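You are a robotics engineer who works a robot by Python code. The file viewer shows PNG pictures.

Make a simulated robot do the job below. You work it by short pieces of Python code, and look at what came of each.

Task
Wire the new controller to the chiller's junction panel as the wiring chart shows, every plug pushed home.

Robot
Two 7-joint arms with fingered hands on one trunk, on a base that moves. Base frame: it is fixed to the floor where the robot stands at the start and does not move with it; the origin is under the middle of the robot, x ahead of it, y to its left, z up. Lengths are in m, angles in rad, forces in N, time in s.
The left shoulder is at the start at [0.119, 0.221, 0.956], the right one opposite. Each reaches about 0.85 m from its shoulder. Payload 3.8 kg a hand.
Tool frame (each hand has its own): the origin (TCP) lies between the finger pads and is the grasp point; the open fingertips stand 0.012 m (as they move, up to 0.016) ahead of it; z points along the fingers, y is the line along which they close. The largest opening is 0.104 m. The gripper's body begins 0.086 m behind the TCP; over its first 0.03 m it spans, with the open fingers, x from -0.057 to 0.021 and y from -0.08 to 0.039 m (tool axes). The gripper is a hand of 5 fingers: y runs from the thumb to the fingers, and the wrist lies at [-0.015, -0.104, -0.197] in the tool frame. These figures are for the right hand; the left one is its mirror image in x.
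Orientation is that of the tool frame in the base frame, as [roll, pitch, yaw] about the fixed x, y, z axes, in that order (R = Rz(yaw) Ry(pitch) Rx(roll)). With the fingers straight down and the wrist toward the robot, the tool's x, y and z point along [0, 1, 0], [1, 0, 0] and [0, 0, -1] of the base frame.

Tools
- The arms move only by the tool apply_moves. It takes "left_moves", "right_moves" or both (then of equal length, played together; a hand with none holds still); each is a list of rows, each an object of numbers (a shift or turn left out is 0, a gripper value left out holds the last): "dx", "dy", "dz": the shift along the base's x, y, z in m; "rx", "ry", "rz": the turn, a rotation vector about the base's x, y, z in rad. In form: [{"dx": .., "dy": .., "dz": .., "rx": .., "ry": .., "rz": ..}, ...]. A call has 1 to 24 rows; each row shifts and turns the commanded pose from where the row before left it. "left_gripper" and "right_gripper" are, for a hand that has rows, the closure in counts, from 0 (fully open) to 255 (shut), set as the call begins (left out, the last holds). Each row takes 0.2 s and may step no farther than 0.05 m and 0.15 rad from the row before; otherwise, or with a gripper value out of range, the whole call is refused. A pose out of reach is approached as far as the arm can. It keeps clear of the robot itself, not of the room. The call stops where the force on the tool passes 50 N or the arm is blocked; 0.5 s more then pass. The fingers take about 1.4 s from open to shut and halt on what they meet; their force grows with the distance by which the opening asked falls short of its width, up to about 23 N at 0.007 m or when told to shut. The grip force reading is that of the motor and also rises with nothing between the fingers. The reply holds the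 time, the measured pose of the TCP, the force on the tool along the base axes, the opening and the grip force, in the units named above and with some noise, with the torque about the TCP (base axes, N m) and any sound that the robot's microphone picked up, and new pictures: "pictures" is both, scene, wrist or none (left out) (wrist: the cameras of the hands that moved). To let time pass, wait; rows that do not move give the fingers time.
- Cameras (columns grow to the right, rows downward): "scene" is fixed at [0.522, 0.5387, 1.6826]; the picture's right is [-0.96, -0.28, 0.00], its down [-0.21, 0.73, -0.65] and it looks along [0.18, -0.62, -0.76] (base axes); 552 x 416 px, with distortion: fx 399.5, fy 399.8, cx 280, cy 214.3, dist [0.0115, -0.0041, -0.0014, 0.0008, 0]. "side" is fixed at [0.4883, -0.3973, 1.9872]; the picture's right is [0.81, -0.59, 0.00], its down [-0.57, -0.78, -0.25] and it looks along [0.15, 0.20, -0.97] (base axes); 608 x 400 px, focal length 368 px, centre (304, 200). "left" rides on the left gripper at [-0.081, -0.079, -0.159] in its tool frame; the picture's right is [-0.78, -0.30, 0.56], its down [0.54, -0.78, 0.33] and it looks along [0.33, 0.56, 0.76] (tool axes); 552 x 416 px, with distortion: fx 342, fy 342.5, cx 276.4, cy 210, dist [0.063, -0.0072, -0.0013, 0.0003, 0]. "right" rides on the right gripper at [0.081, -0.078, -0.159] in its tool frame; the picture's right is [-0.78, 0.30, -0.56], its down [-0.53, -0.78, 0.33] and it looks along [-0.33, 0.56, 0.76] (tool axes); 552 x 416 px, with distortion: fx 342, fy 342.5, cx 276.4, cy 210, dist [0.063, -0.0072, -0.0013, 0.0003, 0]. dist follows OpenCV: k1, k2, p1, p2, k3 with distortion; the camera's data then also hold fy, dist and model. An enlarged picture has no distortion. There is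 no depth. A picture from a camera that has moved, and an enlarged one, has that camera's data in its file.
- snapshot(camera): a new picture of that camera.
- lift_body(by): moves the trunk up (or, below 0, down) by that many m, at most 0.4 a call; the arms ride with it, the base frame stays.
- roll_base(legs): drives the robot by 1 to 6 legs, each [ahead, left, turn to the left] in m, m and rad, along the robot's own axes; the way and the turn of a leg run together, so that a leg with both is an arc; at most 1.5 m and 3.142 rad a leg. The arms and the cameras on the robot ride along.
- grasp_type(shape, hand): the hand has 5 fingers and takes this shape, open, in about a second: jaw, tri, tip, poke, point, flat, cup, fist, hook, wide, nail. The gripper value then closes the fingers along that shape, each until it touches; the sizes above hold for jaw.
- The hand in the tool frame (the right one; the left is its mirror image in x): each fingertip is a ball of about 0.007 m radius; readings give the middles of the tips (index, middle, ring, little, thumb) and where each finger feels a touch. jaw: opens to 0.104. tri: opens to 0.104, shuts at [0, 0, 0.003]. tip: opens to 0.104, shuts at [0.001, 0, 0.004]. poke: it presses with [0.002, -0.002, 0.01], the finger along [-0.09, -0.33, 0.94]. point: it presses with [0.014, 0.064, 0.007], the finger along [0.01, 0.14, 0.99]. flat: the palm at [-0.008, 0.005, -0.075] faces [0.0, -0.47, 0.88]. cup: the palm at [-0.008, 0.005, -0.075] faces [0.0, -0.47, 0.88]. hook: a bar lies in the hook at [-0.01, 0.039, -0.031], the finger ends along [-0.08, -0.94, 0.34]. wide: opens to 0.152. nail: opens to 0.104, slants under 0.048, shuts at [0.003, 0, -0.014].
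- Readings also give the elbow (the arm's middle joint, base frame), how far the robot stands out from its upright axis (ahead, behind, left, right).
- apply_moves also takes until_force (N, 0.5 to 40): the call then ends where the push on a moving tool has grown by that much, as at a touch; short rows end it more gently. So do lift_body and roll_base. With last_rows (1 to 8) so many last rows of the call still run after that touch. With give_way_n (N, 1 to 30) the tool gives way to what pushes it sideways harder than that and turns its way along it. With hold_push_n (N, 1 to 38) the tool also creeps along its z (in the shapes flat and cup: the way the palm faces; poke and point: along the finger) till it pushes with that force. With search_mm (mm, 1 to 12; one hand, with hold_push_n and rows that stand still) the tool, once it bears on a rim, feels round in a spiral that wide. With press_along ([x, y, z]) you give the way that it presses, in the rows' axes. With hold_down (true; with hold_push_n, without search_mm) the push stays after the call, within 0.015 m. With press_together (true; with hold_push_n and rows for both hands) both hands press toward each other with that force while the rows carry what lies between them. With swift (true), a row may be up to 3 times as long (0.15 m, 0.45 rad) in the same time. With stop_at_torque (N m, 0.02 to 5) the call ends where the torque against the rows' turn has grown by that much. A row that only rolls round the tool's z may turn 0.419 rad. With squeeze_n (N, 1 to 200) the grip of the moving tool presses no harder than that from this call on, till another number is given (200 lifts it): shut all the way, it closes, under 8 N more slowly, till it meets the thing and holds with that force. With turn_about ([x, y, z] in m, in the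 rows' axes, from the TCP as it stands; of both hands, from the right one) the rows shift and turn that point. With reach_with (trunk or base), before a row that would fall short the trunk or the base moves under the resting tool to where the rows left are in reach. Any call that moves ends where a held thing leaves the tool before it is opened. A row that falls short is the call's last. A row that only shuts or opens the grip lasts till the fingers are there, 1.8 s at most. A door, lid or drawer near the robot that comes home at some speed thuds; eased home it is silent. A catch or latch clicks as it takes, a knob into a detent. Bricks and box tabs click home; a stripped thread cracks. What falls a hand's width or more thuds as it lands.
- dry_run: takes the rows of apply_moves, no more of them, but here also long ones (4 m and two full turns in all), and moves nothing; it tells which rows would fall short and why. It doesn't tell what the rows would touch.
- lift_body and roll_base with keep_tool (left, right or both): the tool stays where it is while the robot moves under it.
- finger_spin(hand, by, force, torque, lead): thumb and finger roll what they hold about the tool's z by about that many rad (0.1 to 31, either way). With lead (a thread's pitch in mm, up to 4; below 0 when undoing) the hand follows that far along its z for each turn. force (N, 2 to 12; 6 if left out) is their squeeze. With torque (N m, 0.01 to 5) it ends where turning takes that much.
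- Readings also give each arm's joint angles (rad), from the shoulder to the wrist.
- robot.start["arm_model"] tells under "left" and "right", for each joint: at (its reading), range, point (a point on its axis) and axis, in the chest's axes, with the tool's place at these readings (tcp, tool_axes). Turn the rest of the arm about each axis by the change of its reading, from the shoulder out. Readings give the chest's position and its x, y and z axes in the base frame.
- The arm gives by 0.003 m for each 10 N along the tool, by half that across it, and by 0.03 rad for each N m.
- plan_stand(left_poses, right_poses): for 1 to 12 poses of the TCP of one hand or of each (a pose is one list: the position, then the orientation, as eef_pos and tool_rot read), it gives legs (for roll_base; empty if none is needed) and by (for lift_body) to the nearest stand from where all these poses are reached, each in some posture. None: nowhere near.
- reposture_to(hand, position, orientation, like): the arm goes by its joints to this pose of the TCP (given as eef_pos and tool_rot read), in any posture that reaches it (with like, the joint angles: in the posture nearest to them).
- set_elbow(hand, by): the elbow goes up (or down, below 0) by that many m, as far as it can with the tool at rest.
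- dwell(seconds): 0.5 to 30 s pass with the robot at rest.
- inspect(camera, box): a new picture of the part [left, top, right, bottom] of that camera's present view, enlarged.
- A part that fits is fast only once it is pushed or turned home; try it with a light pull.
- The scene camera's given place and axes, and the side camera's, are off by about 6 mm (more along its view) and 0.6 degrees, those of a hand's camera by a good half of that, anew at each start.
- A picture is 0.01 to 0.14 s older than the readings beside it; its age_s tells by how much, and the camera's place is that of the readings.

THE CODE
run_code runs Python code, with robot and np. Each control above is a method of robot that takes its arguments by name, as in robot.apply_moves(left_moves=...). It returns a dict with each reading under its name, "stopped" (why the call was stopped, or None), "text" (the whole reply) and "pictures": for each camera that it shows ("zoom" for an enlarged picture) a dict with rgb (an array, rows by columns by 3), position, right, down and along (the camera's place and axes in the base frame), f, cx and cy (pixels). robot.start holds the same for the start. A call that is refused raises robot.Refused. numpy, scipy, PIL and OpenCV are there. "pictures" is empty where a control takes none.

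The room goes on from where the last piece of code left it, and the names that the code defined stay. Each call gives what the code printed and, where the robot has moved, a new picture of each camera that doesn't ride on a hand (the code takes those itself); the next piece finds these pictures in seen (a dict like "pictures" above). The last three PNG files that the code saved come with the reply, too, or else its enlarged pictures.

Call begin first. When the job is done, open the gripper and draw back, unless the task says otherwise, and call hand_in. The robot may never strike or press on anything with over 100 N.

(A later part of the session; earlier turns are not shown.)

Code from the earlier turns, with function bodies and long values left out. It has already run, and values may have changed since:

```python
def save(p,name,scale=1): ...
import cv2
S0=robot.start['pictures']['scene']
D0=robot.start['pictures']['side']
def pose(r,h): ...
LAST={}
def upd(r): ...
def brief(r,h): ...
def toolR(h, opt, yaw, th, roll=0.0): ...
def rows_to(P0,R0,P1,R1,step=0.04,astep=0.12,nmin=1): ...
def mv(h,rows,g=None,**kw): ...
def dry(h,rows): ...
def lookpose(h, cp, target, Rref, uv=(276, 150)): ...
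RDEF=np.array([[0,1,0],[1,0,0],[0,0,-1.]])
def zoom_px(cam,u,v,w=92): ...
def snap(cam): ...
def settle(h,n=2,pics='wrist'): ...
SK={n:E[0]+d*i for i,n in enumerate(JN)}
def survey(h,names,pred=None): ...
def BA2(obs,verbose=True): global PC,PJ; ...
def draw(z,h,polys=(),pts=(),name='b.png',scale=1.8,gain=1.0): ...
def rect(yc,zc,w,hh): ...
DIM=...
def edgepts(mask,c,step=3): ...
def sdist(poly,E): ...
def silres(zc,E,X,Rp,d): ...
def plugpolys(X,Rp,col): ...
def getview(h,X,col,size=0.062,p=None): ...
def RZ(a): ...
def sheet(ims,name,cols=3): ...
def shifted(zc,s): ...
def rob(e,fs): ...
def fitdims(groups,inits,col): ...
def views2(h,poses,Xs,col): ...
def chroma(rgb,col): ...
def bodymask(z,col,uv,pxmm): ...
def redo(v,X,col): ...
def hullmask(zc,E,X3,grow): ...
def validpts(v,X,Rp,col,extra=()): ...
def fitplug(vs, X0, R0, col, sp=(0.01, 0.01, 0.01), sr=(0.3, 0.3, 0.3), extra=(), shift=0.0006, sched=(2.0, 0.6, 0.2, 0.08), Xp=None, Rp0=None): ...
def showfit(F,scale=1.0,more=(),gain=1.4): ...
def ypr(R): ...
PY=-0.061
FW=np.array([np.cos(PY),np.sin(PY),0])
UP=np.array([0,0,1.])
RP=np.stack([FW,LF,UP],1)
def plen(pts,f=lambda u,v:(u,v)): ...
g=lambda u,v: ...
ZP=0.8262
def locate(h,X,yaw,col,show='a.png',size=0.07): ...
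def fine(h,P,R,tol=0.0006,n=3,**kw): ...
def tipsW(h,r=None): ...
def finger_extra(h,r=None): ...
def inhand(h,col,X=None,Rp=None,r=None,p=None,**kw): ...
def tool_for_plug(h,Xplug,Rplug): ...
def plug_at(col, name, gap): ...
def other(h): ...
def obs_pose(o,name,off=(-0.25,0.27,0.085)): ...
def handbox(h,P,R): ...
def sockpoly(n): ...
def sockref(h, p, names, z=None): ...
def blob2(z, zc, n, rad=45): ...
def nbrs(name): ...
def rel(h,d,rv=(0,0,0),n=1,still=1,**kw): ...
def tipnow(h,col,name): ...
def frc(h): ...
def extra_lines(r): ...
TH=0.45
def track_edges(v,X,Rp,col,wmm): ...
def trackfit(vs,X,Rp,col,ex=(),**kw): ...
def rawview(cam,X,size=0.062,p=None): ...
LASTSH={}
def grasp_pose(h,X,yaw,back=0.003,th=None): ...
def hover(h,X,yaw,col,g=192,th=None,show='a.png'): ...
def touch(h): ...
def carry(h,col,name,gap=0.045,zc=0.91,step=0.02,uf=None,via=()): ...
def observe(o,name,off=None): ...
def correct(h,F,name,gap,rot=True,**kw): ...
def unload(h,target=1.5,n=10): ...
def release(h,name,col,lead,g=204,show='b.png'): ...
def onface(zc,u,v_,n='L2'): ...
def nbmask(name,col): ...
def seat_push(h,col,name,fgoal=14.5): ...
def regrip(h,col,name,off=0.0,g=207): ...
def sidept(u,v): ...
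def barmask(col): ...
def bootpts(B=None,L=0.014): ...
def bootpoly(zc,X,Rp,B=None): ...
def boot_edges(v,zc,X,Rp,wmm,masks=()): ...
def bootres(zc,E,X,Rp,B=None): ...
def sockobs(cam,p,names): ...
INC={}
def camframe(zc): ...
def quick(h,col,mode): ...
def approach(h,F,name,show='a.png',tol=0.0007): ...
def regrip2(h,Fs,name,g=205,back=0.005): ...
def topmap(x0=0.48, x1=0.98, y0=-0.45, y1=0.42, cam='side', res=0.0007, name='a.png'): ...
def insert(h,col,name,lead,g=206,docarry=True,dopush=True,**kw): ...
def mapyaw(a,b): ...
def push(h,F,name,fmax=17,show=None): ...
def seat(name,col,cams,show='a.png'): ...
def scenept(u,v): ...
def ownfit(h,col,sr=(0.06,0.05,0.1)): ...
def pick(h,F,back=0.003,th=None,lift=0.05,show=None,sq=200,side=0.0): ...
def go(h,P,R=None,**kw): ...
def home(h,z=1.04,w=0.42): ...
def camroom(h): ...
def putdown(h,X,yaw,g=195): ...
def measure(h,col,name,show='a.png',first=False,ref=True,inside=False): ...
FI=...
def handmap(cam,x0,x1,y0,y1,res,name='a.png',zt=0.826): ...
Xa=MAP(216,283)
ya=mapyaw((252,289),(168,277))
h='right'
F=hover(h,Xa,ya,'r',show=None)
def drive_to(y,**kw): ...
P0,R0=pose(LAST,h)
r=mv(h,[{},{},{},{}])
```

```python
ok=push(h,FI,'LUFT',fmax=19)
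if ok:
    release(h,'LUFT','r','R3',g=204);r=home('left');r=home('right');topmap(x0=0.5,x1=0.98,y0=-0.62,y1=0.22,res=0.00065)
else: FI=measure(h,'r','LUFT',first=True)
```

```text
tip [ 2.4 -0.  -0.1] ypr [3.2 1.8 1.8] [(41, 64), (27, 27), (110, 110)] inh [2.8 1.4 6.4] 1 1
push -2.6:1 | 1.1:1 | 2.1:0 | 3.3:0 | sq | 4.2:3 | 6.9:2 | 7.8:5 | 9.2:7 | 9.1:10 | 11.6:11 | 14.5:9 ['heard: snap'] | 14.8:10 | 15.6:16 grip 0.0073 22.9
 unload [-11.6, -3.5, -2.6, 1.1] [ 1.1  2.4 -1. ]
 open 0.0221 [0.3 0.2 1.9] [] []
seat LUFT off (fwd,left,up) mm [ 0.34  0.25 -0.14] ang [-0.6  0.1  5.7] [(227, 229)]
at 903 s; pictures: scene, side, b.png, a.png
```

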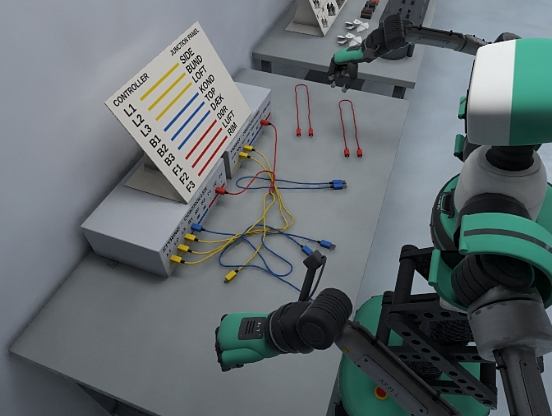

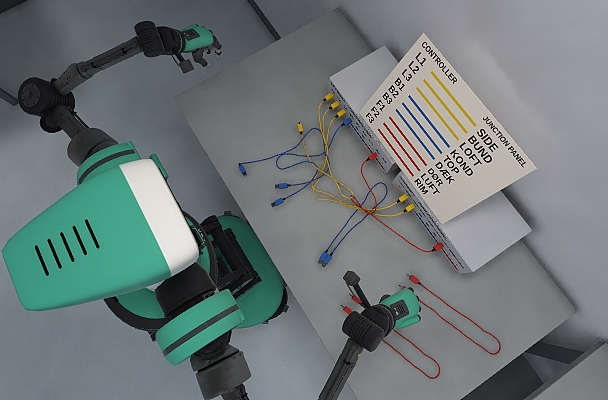

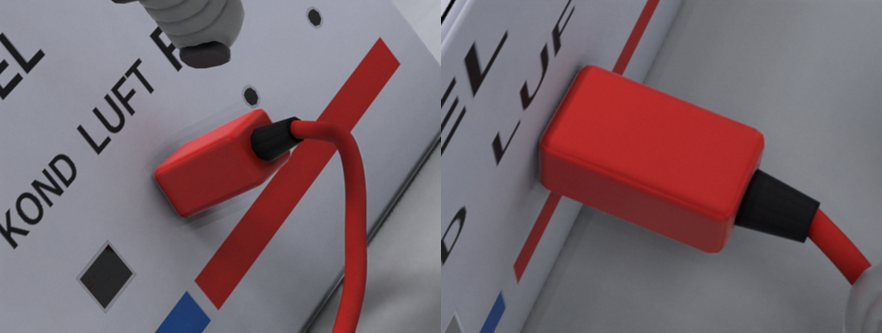

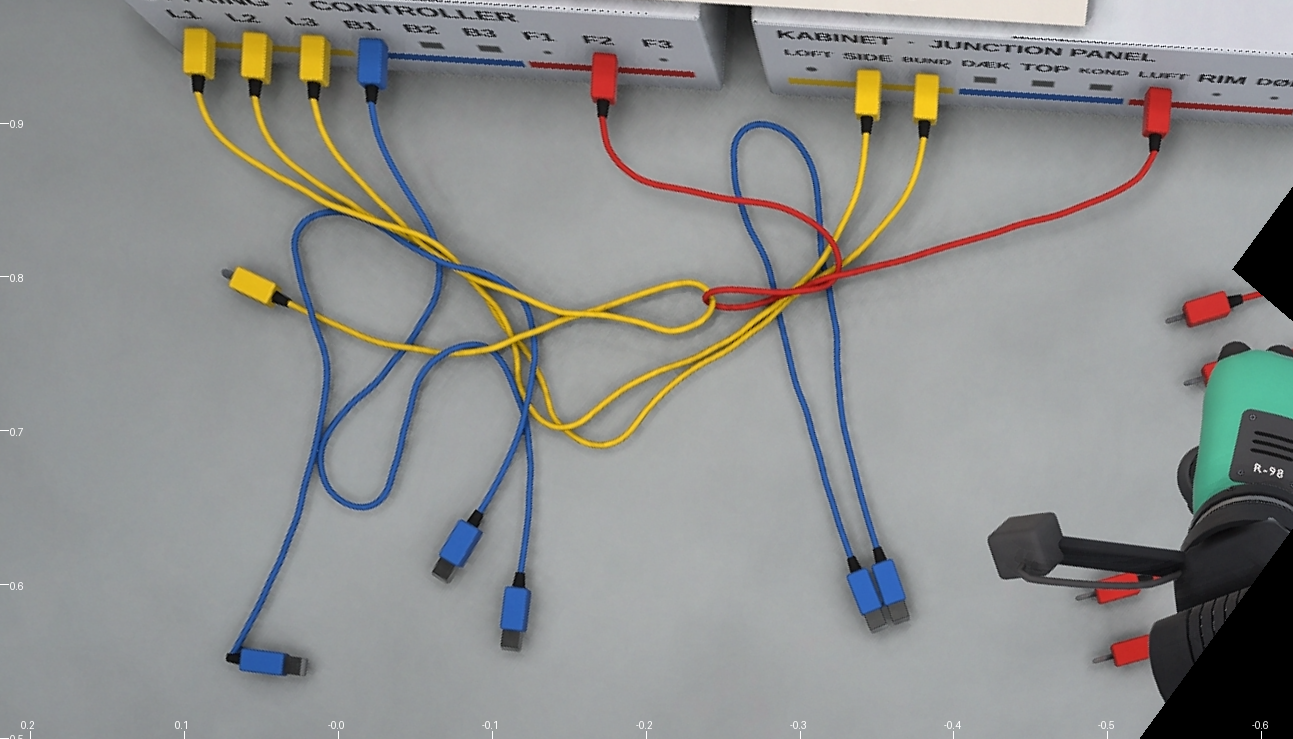

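```python
P,R=lookpose('left',np.array([0.72,-0.13,1.10]),[0.79,-0.06,0.83],RDEF,uv=(400,200));print(P)
r=go('left',P,R,step=0.04,astep=0.12);r=settle('left')
handmap('left',0.68,0.89,-0.19,0.06,0.00025,zt=0.83)
```

```text
[ 0.757  -0.0142  0.9464]
t=905.4 left pos=[0.7587, -0.0116, 0.9492] rot=[-2.953, -0.2, 1.654] F=[0.6, 0.3, 0.1] gap=0.0206 ff=0.1 stop=None 
   err 0.0041 0.0063 q [1.777, 0.674, -1.531, 1.81, 1.124, -1.669, 1.196] elbow [0.5462, 0.249, 1.1428]
at 906 s; pictures: scene, side, a.png
```

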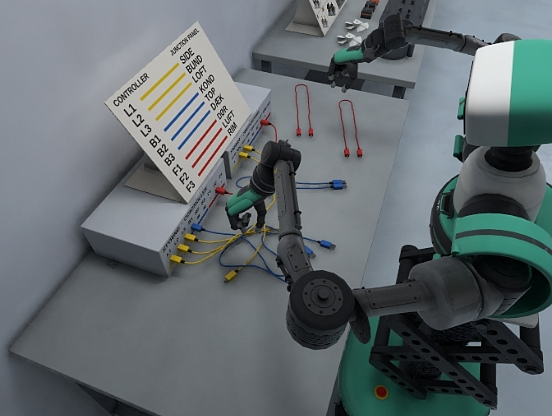

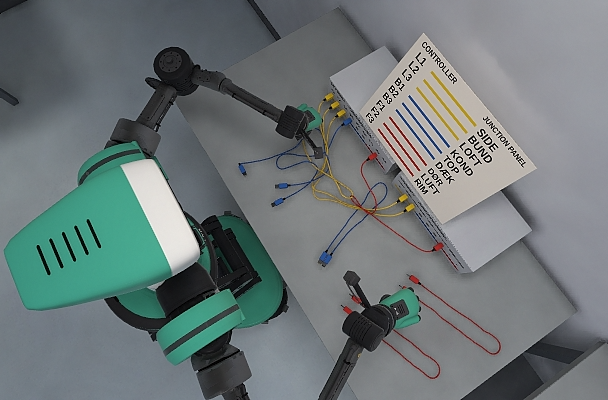

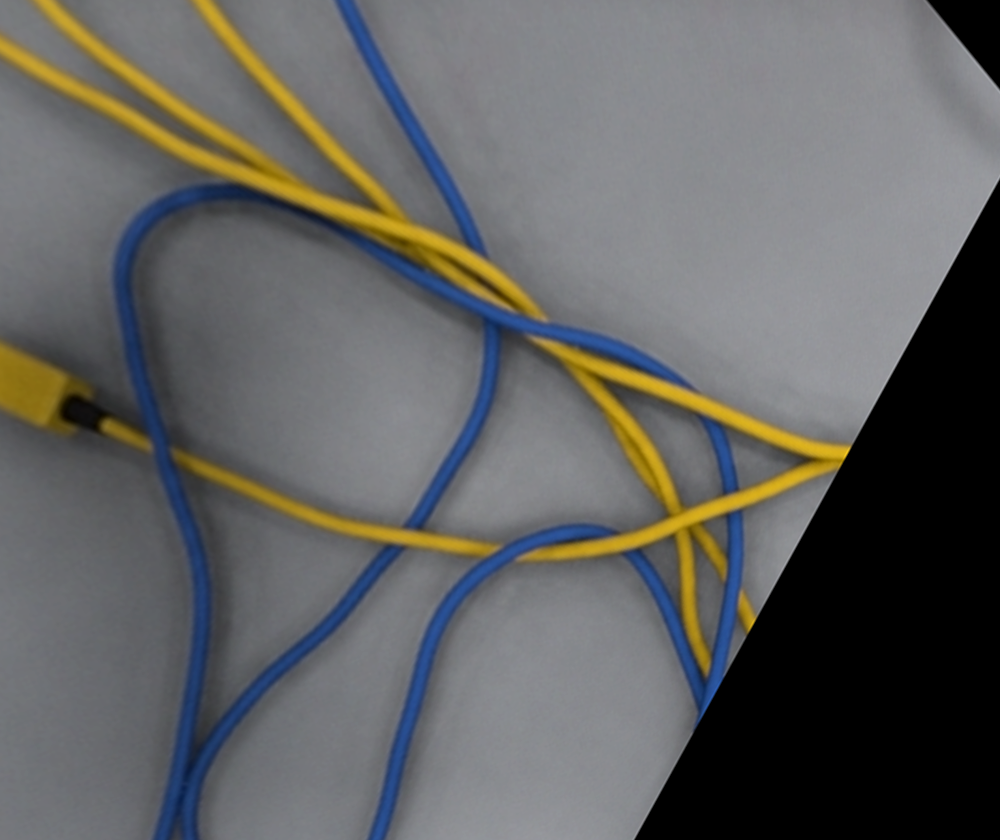

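```python
Xa=MAP(262,662);ya=mapyaw((232,658),(305,666));print(Xa,ya)
XY1=MAP(253,286);yY1=mapyaw((283,299),(224,272))
r=home('left',w=0.35);r=drive_to(-0.30)
h='left';F=hover(h,Xa,ya,'b',show='c.png')
F2=pick(h,F,back=0.004)
P0,R0=pose(LAST,h);r=go(h,[0.60,0.03,0.96],R0);r=go(h,[0.72,-0.03,0.97],toolR(h,'A',-0.8,TH));F2=ownfit(h,'b')
ok=insert(h,'b','B2','BA',zc=0.93,step=0.015,dopush=False)
```

```text
[0.5497 0.0497] -1.6799497897037763
t=908.2 left pos=[0.6593, 0.2359, 1.0361] rot=[3.043, 0.0, 1.511] F=[0.1, -0.1, -0.6] gap=0.0206 ff=0.0 stop=None 
   err 0.004 0.0019 q [1.88, 1.868, -1.365, 2.321, 1.44, -1.189, 0.497] elbow [0.251, 0.3945, 1.1262]
base [0.2142, -0.2982, -0.057] None []
plug [0.5536 0.0495 0.8268] ypr [-1.6923  0.0077 -0.0118] [(181, 189)]
 down err [-0.6  0.2  0.7] -> [ 0.4 -0.2 -1.9] [0.3, 0.9, 3.3] ['left_touch: [[0.0045, 0.0209, 0.0106], -, -, -, [0.0054, -0.0227, 0.0112]]']
 in hand [-2.9 -0.8  6.5] [-100.     0.6    0.8] [(73, 73)] grip 0.0094 9.7
 in hand [-3.1 -2.2  7.6] [-44.7   0.7   2. ] [(76, 79)] grip 0.0082 10.2
t=935.0 left pos=[0.8438, -0.0613, 0.8744] rot=[-3.101, 0.462, 3.076] F=[0.5, -0.3, -0.1] gap=0.0078 ff=10.4 stop=None ['left_touch: [[-0.0008, 0.0062, 0.0043], -, -, -, [-0.0006, -0.0074, 0.0035]]']
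t=938.5 right pos=[0.7797, -0.3096, 0.9381] rot=[2.462, 0.052, 2.382] F=[0.3, -0.4, 0.1] gap=0.0221 ff=0.0 stop=None ['left_touch: [[-0.0015, 0.0071, 0.0037], -, -, -, [-0.0014, -0.0082, 0.0024]]']
   err 0.0052 0.0044 q [1.271, 0.81, -1.363, 1.899, 0.527, -0.297, 0.682] elbow [0.4453, -0.7233, 1.0436]
  tip [-58.1   0.    0.4] ypr [-2.2 -1.9 -2.9] [(69, 81), (44, 67), (73, 73)] inh [-1.8 -2.5  6.7] 2 2
  tip [-23.5   0.9   0.3] ypr [-0.2 -0.6 -0.2] [(55, 69), (31, 31), (104, 104)] inh [-1.6 -1.7  6.6] 2 2
  tip [-10.7  -0.9   0.8] ypr [-0.4 -0.9 -0.4] [(57, 65), (22, 22), (97, 97)] inh [-1.6 -1.2  6.5] 1 2
  tip [-5.6  0.3 -0.2] ypr [-0.6 -1.1 -0.5] [(55, 63), (19, 19), (100, 102)] inh [-2.9 -1.6  5.7] 1 1
at 945 s; pictures: scene, side, c.png, a.png
```

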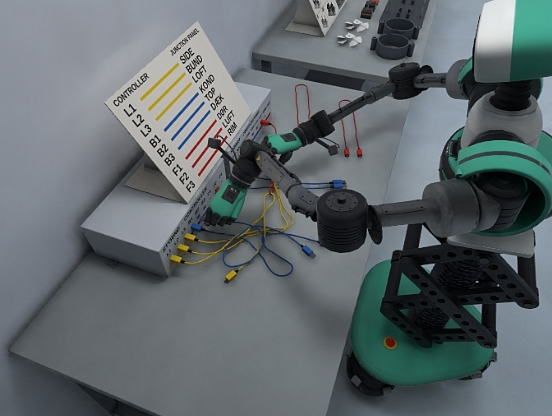

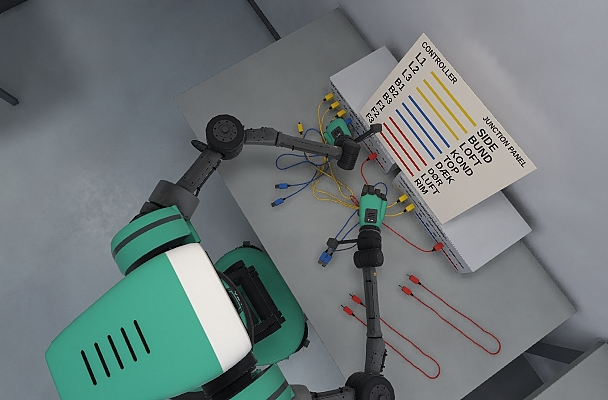

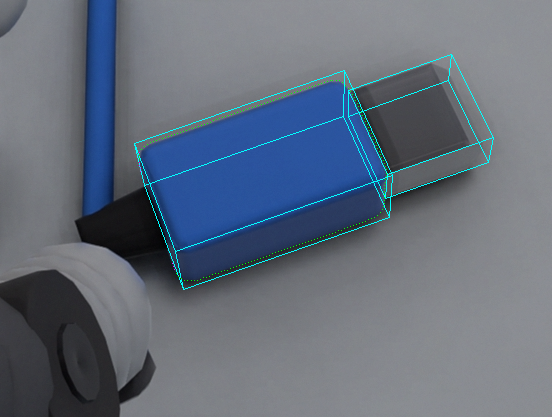

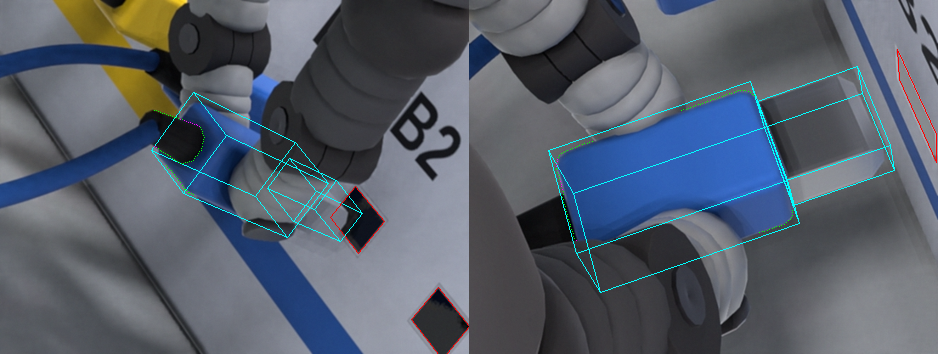

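```python
ok=push(h,FI,'B2')
if ok:
    release(h,'B2','b','BA',g=206);r=home('right');r=home('left');topmap(x0=0.52,x1=0.98,y0=-0.45,y1=0.15,res=0.0006)
else: FI=measure(h,'b','B2',first=True)
```

```text
tip [ 2.3 -0.3 -0. ] ypr [-0.9 -2.  -1.9] [(57, 62), (0, 0), (95, 95)] inh [-1.4 -0.9  6.6] 1 1
push -3.2:-0 | -1.5:-1 | 1.2:0 | 3.4:1 | 2.5:4(3,-1) | 4.8:2 | 8.3:1 | 8.5:3 | 9.5:7 | 10.0:8 | 11.7:11 | 14.1:10 ['heard: snap'] | 14.6:11 | 16.1:13 | 16.6:14 | 16.6:15 grip 0.007 23.1
 unload [-11.3, -5.3, -2.0, -2.7, 0.5, 3.5] [3.5 1.1 1.9]
 open 0.0198 [0.2 0.  1.1] ['left_touch: [[0.0002, 0.0295, -0.0027], -, -, -, -]'] []
seat B2 off (fwd,left,up) mm [-0.11 -0.49 -0.13] ang [ 1.3 -0.3 -0.5] [(223, 229)]
at 982 s; pictures: scene, side, b.png, a.png
```

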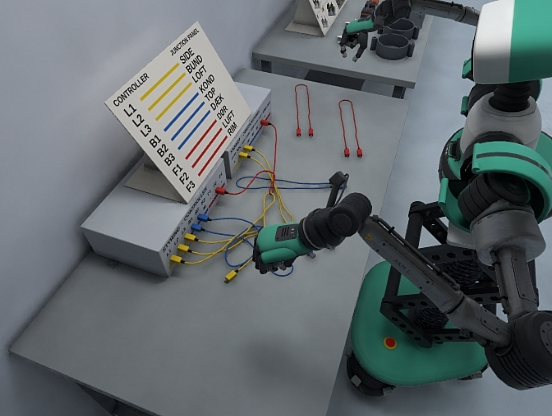

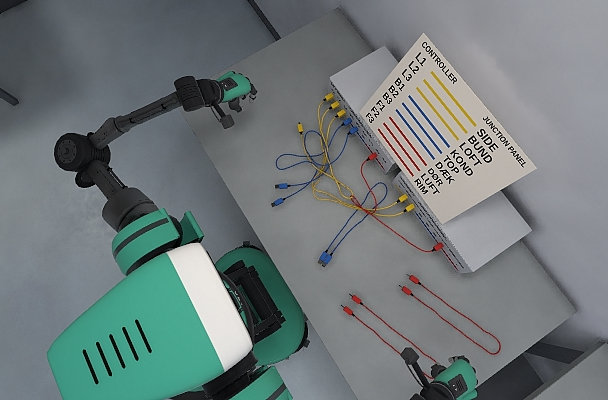

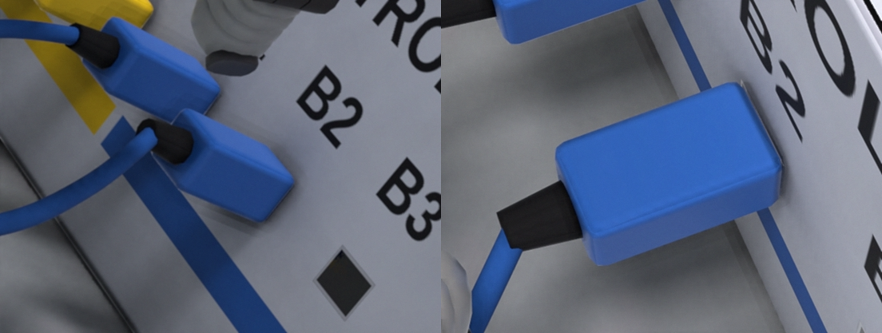

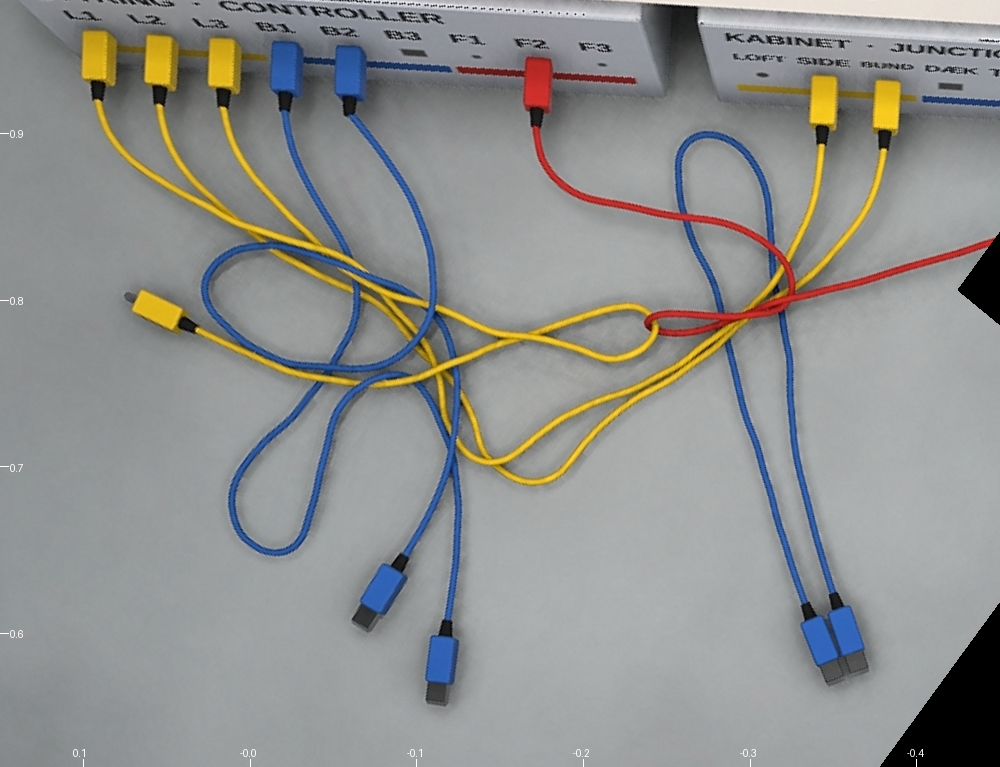

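```python
_unload=unload
def unload(h,target=0.6,n=10):
    fs=[]
    for i in range(n):
        f=frc(h)[0]
        if f>target-0.9: break
        r=rel(h,-FW*min(0.003,max(0.0006,(target-f)*0.00028)),still=2);fs.append(round(float(frc(h)[0]),1))
        if extra_lines(r): print(extra_lines(r))
    print(' unload',fs)
Xa=MAP(158,310);ya=mapyaw((190,326),(127,296));XBA=MAP(385,589);yBA=mapyaw((403,560),(362,625));XBB=MAP(442,659);yBB=mapyaw((446,625),(436,700));print(Xa,ya,XBA,yBA,XBB,yBB)
r=home('left',w=0.3);r=drive_to(0.08)
h='right';F=hover(h,Xa,ya,'y',show='c.png')
F2=pick(h,F,back=0.005)
P0,R0=pose(LAST,h);r=go(h,[0.78,0.02,0.93],R0);r=go(h,[0.79,-0.12,0.95],toolR(h,'A',0.3,TH),until_force=3);r=go(h,[0.81,-0.26,0.93],toolR(h,'A',-0.05,TH),until_force=3);F2=ownfit(h,'y')
r=mv(h,[{},{},{}]);print(frc(h));save(zoom_px('scene',255,225,180),'b.png',1.5)
```

```text
[0.794  0.0552] 1.1263771168937975 [ 0.6266 -0.081 ] 2.57885543082871 [ 0.5846 -0.1152] 3.0090411212931203
base [0.2377, 0.0764, -0.072] None []
plug [0.7947 0.0554 0.8265] ypr [1.1178 0.0052 0.0091] [(189, 189)]
 down err [1.  1.1 1.6] -> [-1.3  0.8  1.3] [-0.1, -0.1, 3.4] ['right_touch: [-, -, -, -, [-0.0047, -0.0215, 0.012]]']
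 in hand [2.3 0.8 7.4] [65.6 -0.1  2.3] [(95, 95)] grip 0.0093 10.4
 in hand [4.1 1.6 7. ] [-8.6 -2.1  5.5] [(84, 135)] grip 0.009 10.7
[ 0.9981  0.061  -0.2   ]
at 1024 s; pictures: scene, side, c.png, b.png
```

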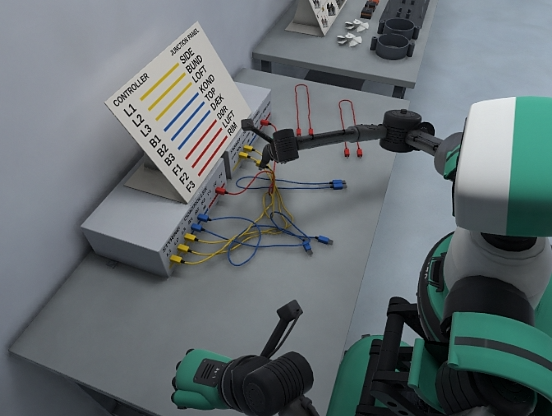

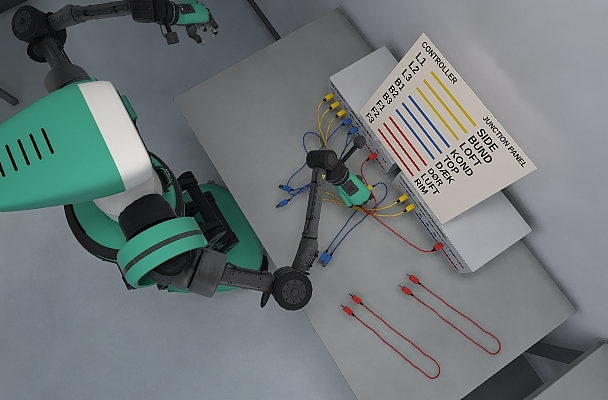

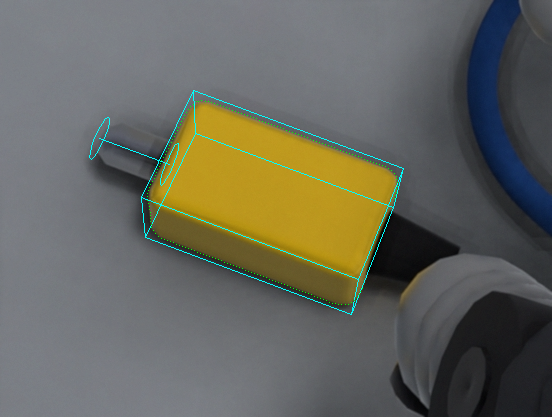

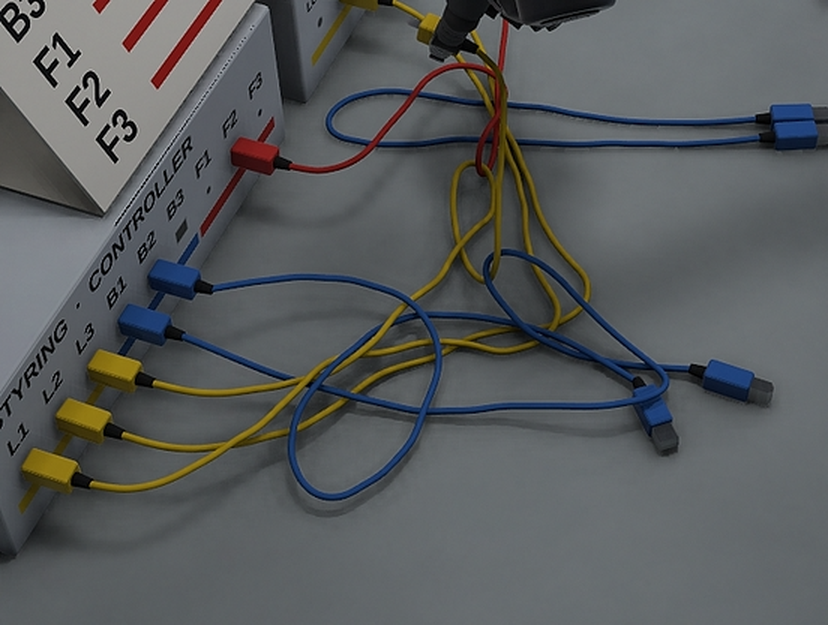

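```python
F2=ownfit(h,'y',sr=(0.1,0.1,0.1));carry(h,'y','LOFT',gap=0.04,zc=0.91,step=0.01,uf=3)
ok=insert(h,'y','LOFT','Y1',docarry=False)
if ok: r=home('left');r=home('right');topmap(x0=0.52,x1=0.98,y0=-0.45,y1=0.15,res=0.0006,name='c.png')
```

```text
in hand [4.8 1.3 6.1] [ -6.3 -12.    4.5] [(114, 135)] grip 0.009 10.6
t=1035.4 right pos=[0.8506, -0.2989, 0.8742] rot=[3.078, -0.233, 0.017] F=[0.2, 0.0, -0.6] gap=0.009 ff=10.5 stop=None ['right_touch: [[0.0007, 0.0075, 0.0042], -, -, -, [0.001, -0.0079, 0.0028]]']
t=1042.1 left pos=[0.8202, -0.1033, 0.8965] rot=[2.46, -0.059, 0.638] F=[0.4, -1.0, 0.5] gap=0.0226 ff=0.0 stop=None ['right_touch: [[0.0016, 0.0071, 0.0043], -, -, -, [0.0025, -0.0068, 0.004]]']
   err 0.0041 0.0068 q [1.353, 0.424, -1.539, 1.587, 0.056, -0.346, 1.169] elbow [0.5758, 0.366, 1.0341]
  tip [-39.7   2.6   0.2] ypr [ 1.6 -4.9 -0.4] [(64, 73), (32, 32), (125, 125)] inh [4.7 0.7 7.2] 1 1
  tip [-24.8   0.9   0.2] ypr [-0.3 -0.1 -0.2] [(46, 67), (24, 24), (130, 130)] inh [ 5.9 -0.8  6.4] 0 1
  tip [-9.6 -1.2 -0.1] ypr [ 0.1 -0.4 -0.5] [(53, 64), (17, 18), (136, 136)] inh [7.5 0.5 7.1] 0 1
  tip [-5.   0.7 -0.1] ypr [-0.1 -0.3 -0.6] [(45, 61), (2, 2), (136, 136)] inh [7.1 0.3 8.2] 0 1
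  tip [-4.2  0.1 -0.3] ypr [ 0.2 -0.1 -0.9] [(45, 61), (5, 5), (135, 135)] inh [ 6.1 -0.7  8.5] 0 1
  tip [4.  0.3 0.1] ypr [ 5.8  0.5 -1.9] [(38, 40), (2, 2), (54, 56)] inh [6.  1.5 6.1] 0 0
push -3.3:0 | -0.4:1 | 0.9:1 | 2.9:1 | 4.5:3 | 5.5:5 | 5.6:6 | 7.0:10 | 8.9:13 | 9.6:16 | 13.5:14 grip 0.0064 23.4
  tip [10.4 -0.7  2.8] ypr [ 6.4  2.1 -2. ] [(1, 1), (0, 0), (11, 16)] inh [3.4 1.7 4.3] 0 0
at 1079 s; pictures: scene, side, a.png, b.png
```

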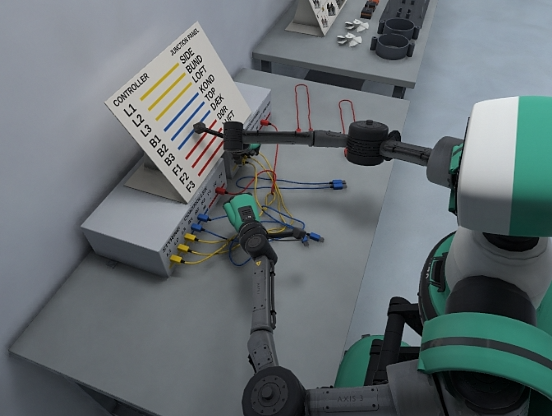

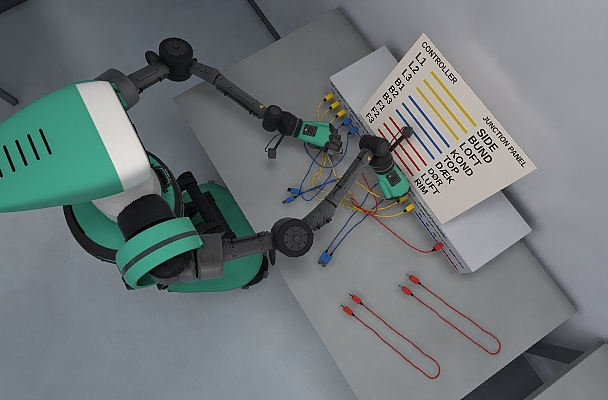

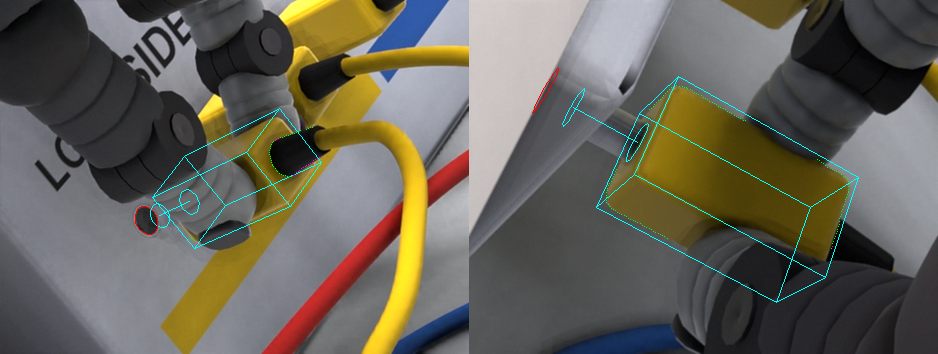

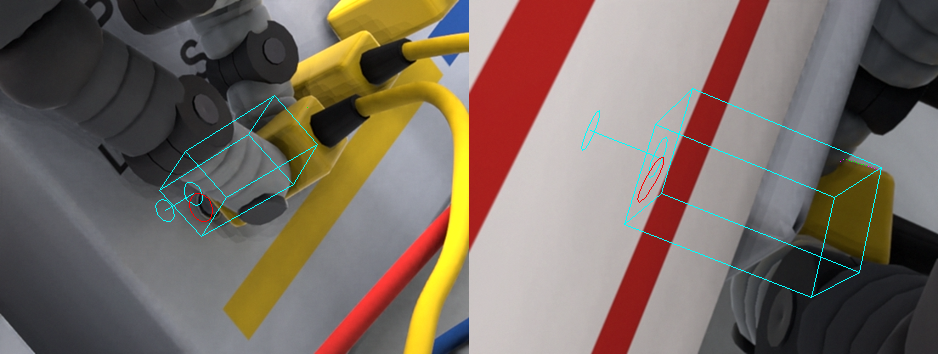

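```python
print('camera room',camroom(h),frc(h));unload(h,target=0.0);r=mv(h,[{}],g=206);r=mv(h,[{}]);print(frc(h),touch(h))
r=rel(h,0.016*UP-0.004*FW,n=4,still=0,until_force=5);print(r['stopped'])
r=rel(h,UP*0.012-0.03*FW,n=3,still=1)
X=plug_at('y','LOFT',-0.004);R=toolR(h,'A',PY,TH);r=go(h,X+0.034*UP-0.04*FW,R)
def seat2(h,name,col,depth=0.004,show='a.png'):
    o=other(h);X=plug_at(col,name,-depth);p=snap(h);v=rawview(h,X,p=p);vo=rawview(o,X);best=None
    s,info=sockref(h,p,[n for n in nbrs(name) if n!=name])
    if s is not None: v['zc']=shifted(v['zc'],s)
    vo['zc']=shifted(vo['zc'],LASTSH.get(o,np.zeros(3)))
    for dy in(-0.1,0,0.1):
        Rp=RP@RZ(dy);X0=SK[name]-Rp[:,0]*(DIM[col]['Lp']+0.014-depth)
        F=trackfit([v,vo],X0,Rp,col,[[],barmask(col)+nbmask(name,col)],sp=(0.004,0.001,0.001),sr=(0.1,0.06,0.08))
        if best is None or F['inl'][0][0]>best['inl'][0][0]: best=F
    F=best;tip=F['X']+F['R'][:,0]*(0.014+DIM[col]['Lp']);print('tip',(RP.T@(tip-SK[name])*1000).round(1),'ypr',np.degrees(ypr(RP.T@F['R'])).round(1),F['inl'])
    if show: sheet(showfit(F,0.85),show)
    return F
Fs=seat2(h,'LOFT','y')
```

```text
camera room -0.004 [-12.8493   0.4175   2.2   ]
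 unload [-7.8, -5.3, -3.5, -2.0, -2.3, -0.1]
[-0.0876 -0.2057 -0.6   ] []
None
tip [ 4.  -1.2 -0. ] ypr [ 2.5 -1.   0.8] [(214, 220), (59, 77)]
at 1089 s; pictures: scene, side, a.png
```

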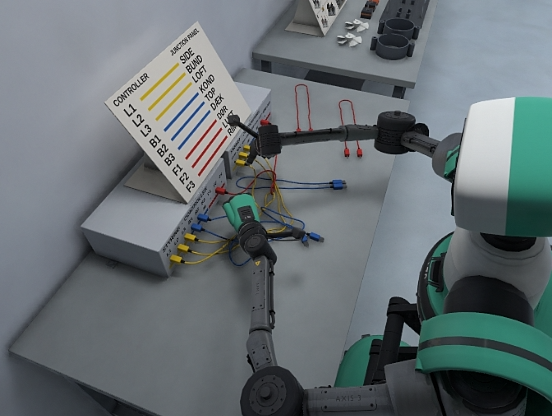

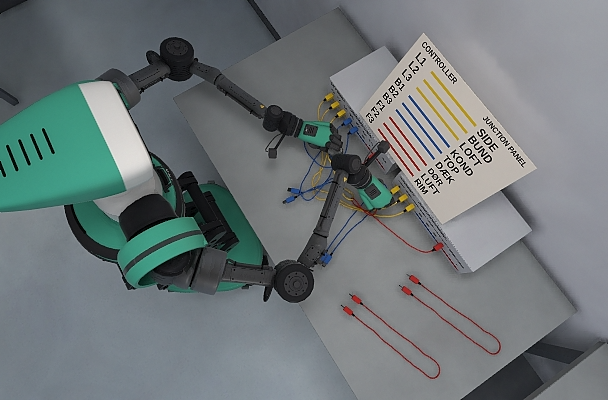

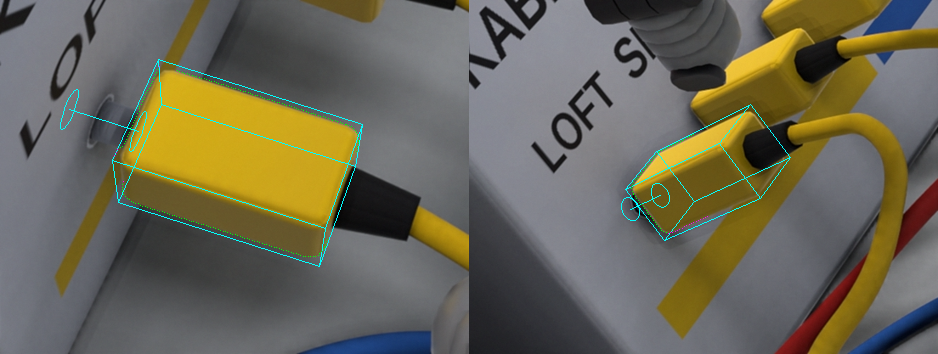

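```python
def chartcheck():
    out=[]
    for cam,P0_,box in[('scene',S0,(110,25,215,150)),('side',D0,(420,40,535,200))]:
        a=np.asarray(P0_['rgb']).astype('float32').mean(2);b=np.asarray(snap(cam)['rgb']).astype('float32').mean(2);x0,y0,x1,y1=box
        out.append(np.round(cv2.phaseCorrelate(a[y0:y1,x0:x1],b[y0:y1,x0:x1])[0],2))
    return out
print('chart shift px',chartcheck())
def finish(h,Fs,name,lead,g=206):
    col=Fs['col'];regrip2(h,Fs,name,g=g);INC.pop(h,None)
    for i in range(3):
        F=measure(h,col,name,first=True,inside=True,show=None)
        if np.abs(F['ang'][:2]).max()<0.03: break
        correct(h,F,name,-F['tip'][0],rot=True)
    ok=push(h,F,name,fmax=19 if col=='r' else 17)
    if ok: release(h,name,col,lead,g=g)
    else: measure(h,col,name,first=True,inside=True)
    return ok
ok=finish(h,Fs,'LOFT','Y1')
if ok: r=home('left');r=home('right');topmap(x0=0.52,x1=0.98,y0=-0.45,y1=0.15,res=0.0006,name='c.png')
```

```text
chart shift px [array([-0. ,  0.5]), array([0.01, 0.  ])]
 regrip err [0.4 1.3 1. ] [-1.9  3.2  3.3] ['right_touch: [[-0.0009, 0.0277, -0.0019], -, -, -, -]']
   [ 0.4 -0.1  0.3] ['right_touch: [[-0.0004, 0.0278, -0.0022], -, -, -, -]']
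 closed 0.0099 11.2 [-1.2 -0.4 -0.2] ['right_touch: [[0.0009, 0.0047, 0.0043], -, -, -, [0.0006, -0.0109, 0.0025]]']
  tip [3.  0.3 0.2] ypr [ 4.2 -4.3  0.6] [(44, 62), (24, 24), (133, 133)] inh [ 4.7 -4.9  5.4] 0 0
  tip [ 3.9 -0.  -0. ] ypr [0.7 1.6 1.1] [(47, 62), (2, 2), (138, 138)] inh [ 5.1 -3.   5.2] 0 0
  tip [ 3.3 -0.   0. ] ypr [0.8 0.8 1.2] [(43, 51), (0, 1), (133, 134)] inh [ 4.6 -3.7  4.1] 0 0
push 4.4:5 | 4.4:8 | 5.2:10 | 6.6:12 | 10.7:12 ['heard: snap'] | 10.8:14 | 10.4:16 grip 0.0075 23.0
 unload [-11.1, -5.1, -2.2, -0.8, 0.4]
 open 0.0205 [0.2 1.5 0.4] ['right_touch: [[-0.0001, 0.0265, -0.0006], -, -, -, -]'] []
seat LOFT off (fwd,left,up) mm [-0.12  0.13  0.11] ang [-0.8  1.2  2.8] [(227, 232)]
at 1123 s; pictures: scene, side, b.png, c.png
```

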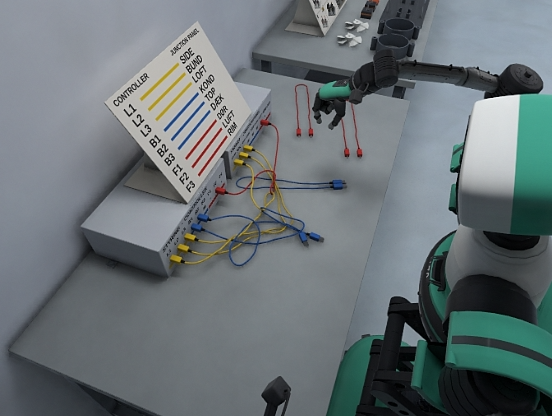

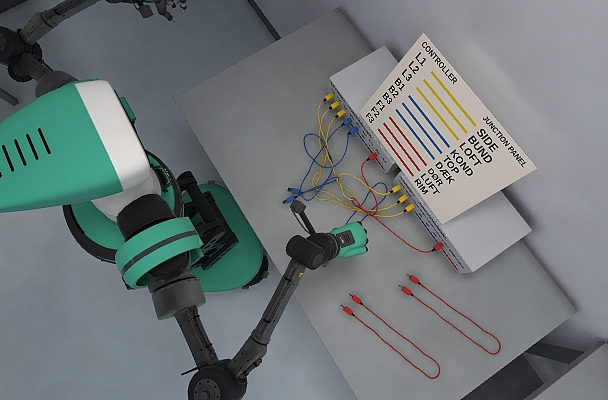

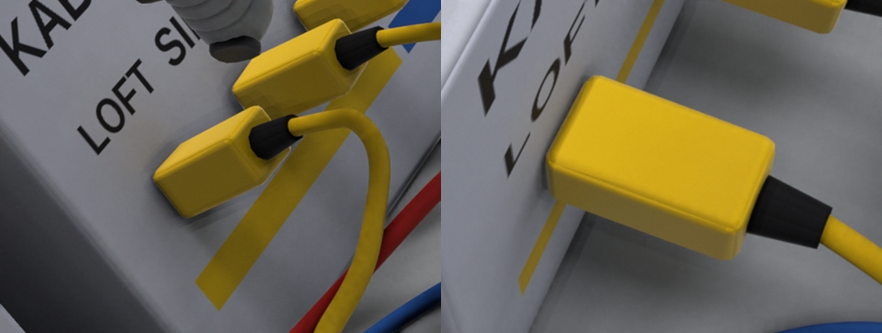

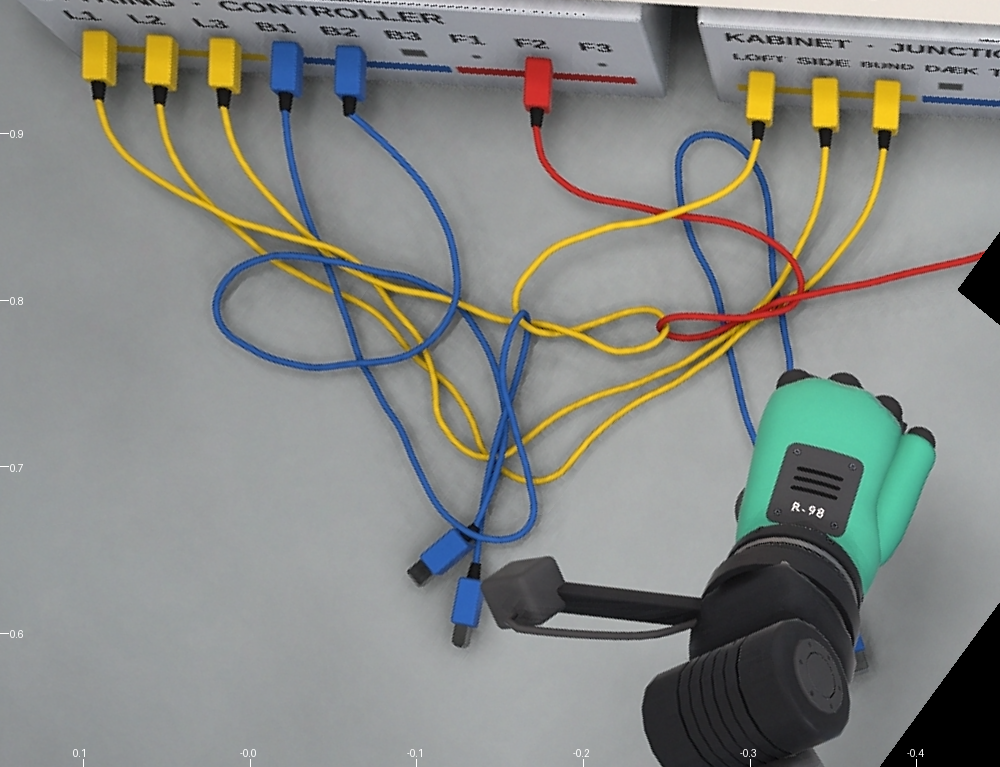

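```python
r=home('right',w=0.42);r=drive_to(-0.05)
P,R=lookpose('left',np.array([0.64,-0.21,1.09]),[0.70,-0.14,0.83],RZ(-0.3)@RDEF,uv=(400,200));print(P)
r=go('left',P,R,step=0.04,astep=0.12);r=settle('left')
handmap('left',0.58,0.82,-0.22,-0.06,0.00024,zt=0.828)
```

```text
base [0.2323, -0.051, -0.061] None []
[ 0.6928 -0.0946  0.9408]
t=1128.6 left pos=[0.6901, -0.0953, 0.9452] rot=[-2.841, -0.267, 1.37] F=[0.5, 0.0, 0.0] gap=0.0226 ff=0.1 stop=None 
   err 0.0052 0.0057 q [1.738, 0.262, -1.525, 1.714, 1.183, -1.766, 1.215] elbow [0.5917, 0.1957, 1.144]
at 1129 s; pictures: scene, side, a.png
```

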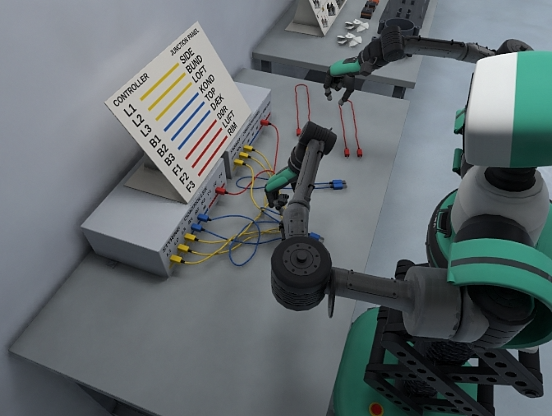

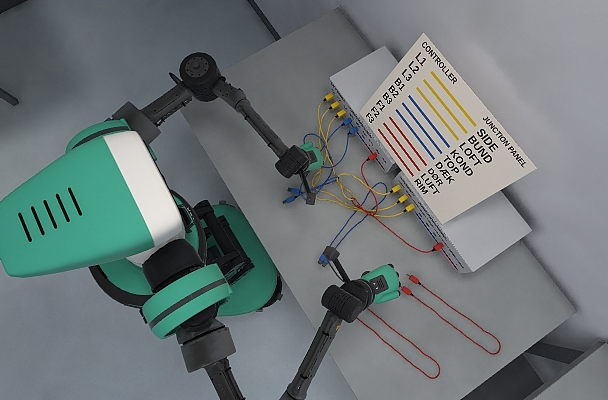

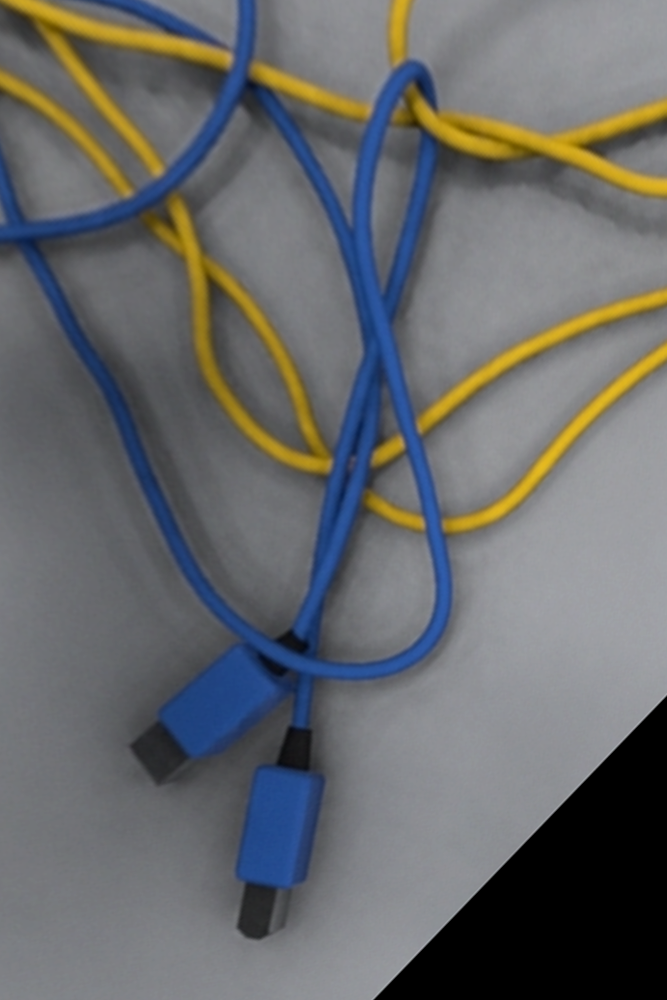

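```python
Xa=np.array([0.82-826*0.00024,-0.06-281*0.00024]);ya=np.pi-0.16;print(Xa)
h='left';P,R=grasp_pose(h,Xa,ya);print(dry(h,rows_to(*pose(LAST,h),P+[0,0,0.05],R))[:160])
mv(h,[{}],g=200);r=go(h,P+[0,0,0.04]-0.025*np.array([np.cos(ya),np.sin(ya),0]),R,step=0.03,astep=0.12);print(r['left_joint angles'],r['left_elbow'])
r=settle(h);v=rawview(h,np.r_[Xa,ZP],size=0.08);F=trackfit([v],np.r_[Xa,ZP],RZ(ya),'b',sp=(0.01,0.01,0.0005),sr=(0.05,0.03,0.5));print(F['X'],ypr(F['R']),F['inl']);showfit(F,1.2)[0].save('a.png')
```

```text
[ 0.6218 -0.1274]
every row is in reach
left fingertips at the last pose, as now bent (base frame): [[0.623, -0.145, 0.876], [0.656, -0.13, 0.918], [0.674, -0.129, 0.919], [0.688
t=1132.6 left pos=[0.653, -0.1335, 0.869] rot=[3.138, 0.452, -0.169] F=[-0.1, -0.3, 0.3] gap=0.0242 ff=0.0 stop=None 
   err 0.0048 0.0083 q [1.306, 0.325, -1.257, 1.344, 1.887, -1.407, -0.621] elbow [0.5674, 0.2149, 1.0295]
[1.306, 0.325, -1.257, 1.344, 1.887, -1.407, -0.621] [0.5674, 0.2149, 1.0295]
[ 0.621  -0.1285  0.8262] [2.9514 0.0081 0.0579] [(155, 182)]
at 1133 s; pictures: scene, side, a.png
```

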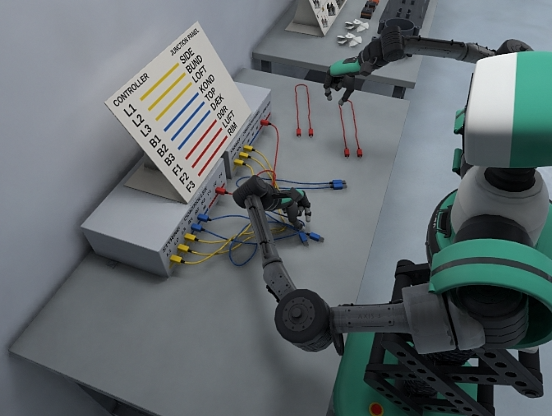

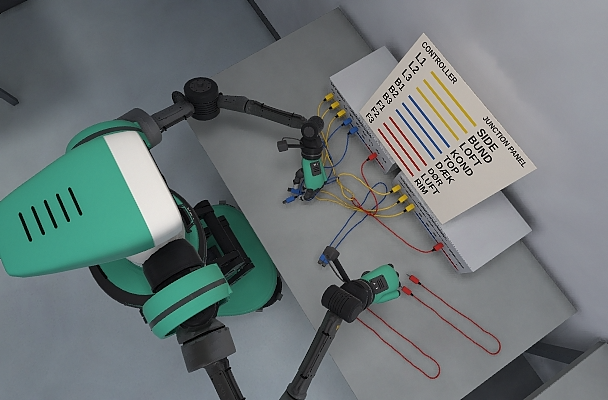

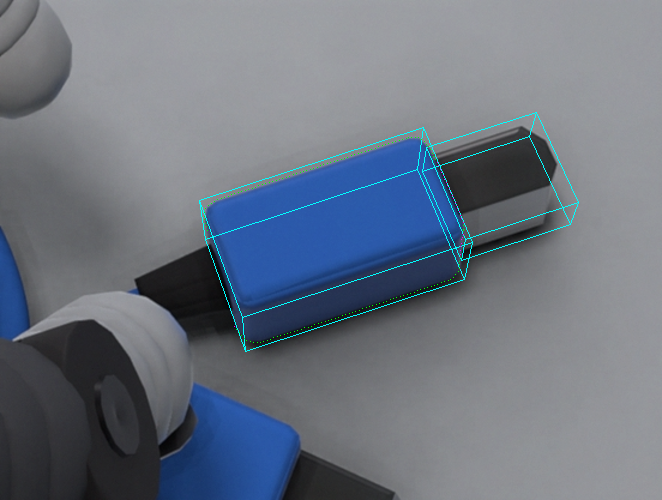

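```python
F2=pick(h,F,back=0.001,lift=0.02)
r=go(h,[0.61,-0.23,0.85],toolR(h,'A',np.radians(225),TH));F2=ownfit(h,'b')
save(zoom_px('scene',290,225,130),'b.png',1.5)
```

```text
down err [ 0.6  1.4 -0.3] -> [-0.2 -0.2 -0.2] [-0.2, -0.3, 2.2] ['left_touch: [-, -, -, -, [0.0052, -0.0205, 0.0114]]']
 in hand [2.1 2.  6.4] [169.9  -0.4   1.5] [(58, 64)] grip 0.0113 10.0
 in hand [1.1 3.2 6.1] [-135.2   -1.4    2.6] [(74, 91)] grip 0.0114 9.8
at 1150 s; pictures: scene, side, b.png
```

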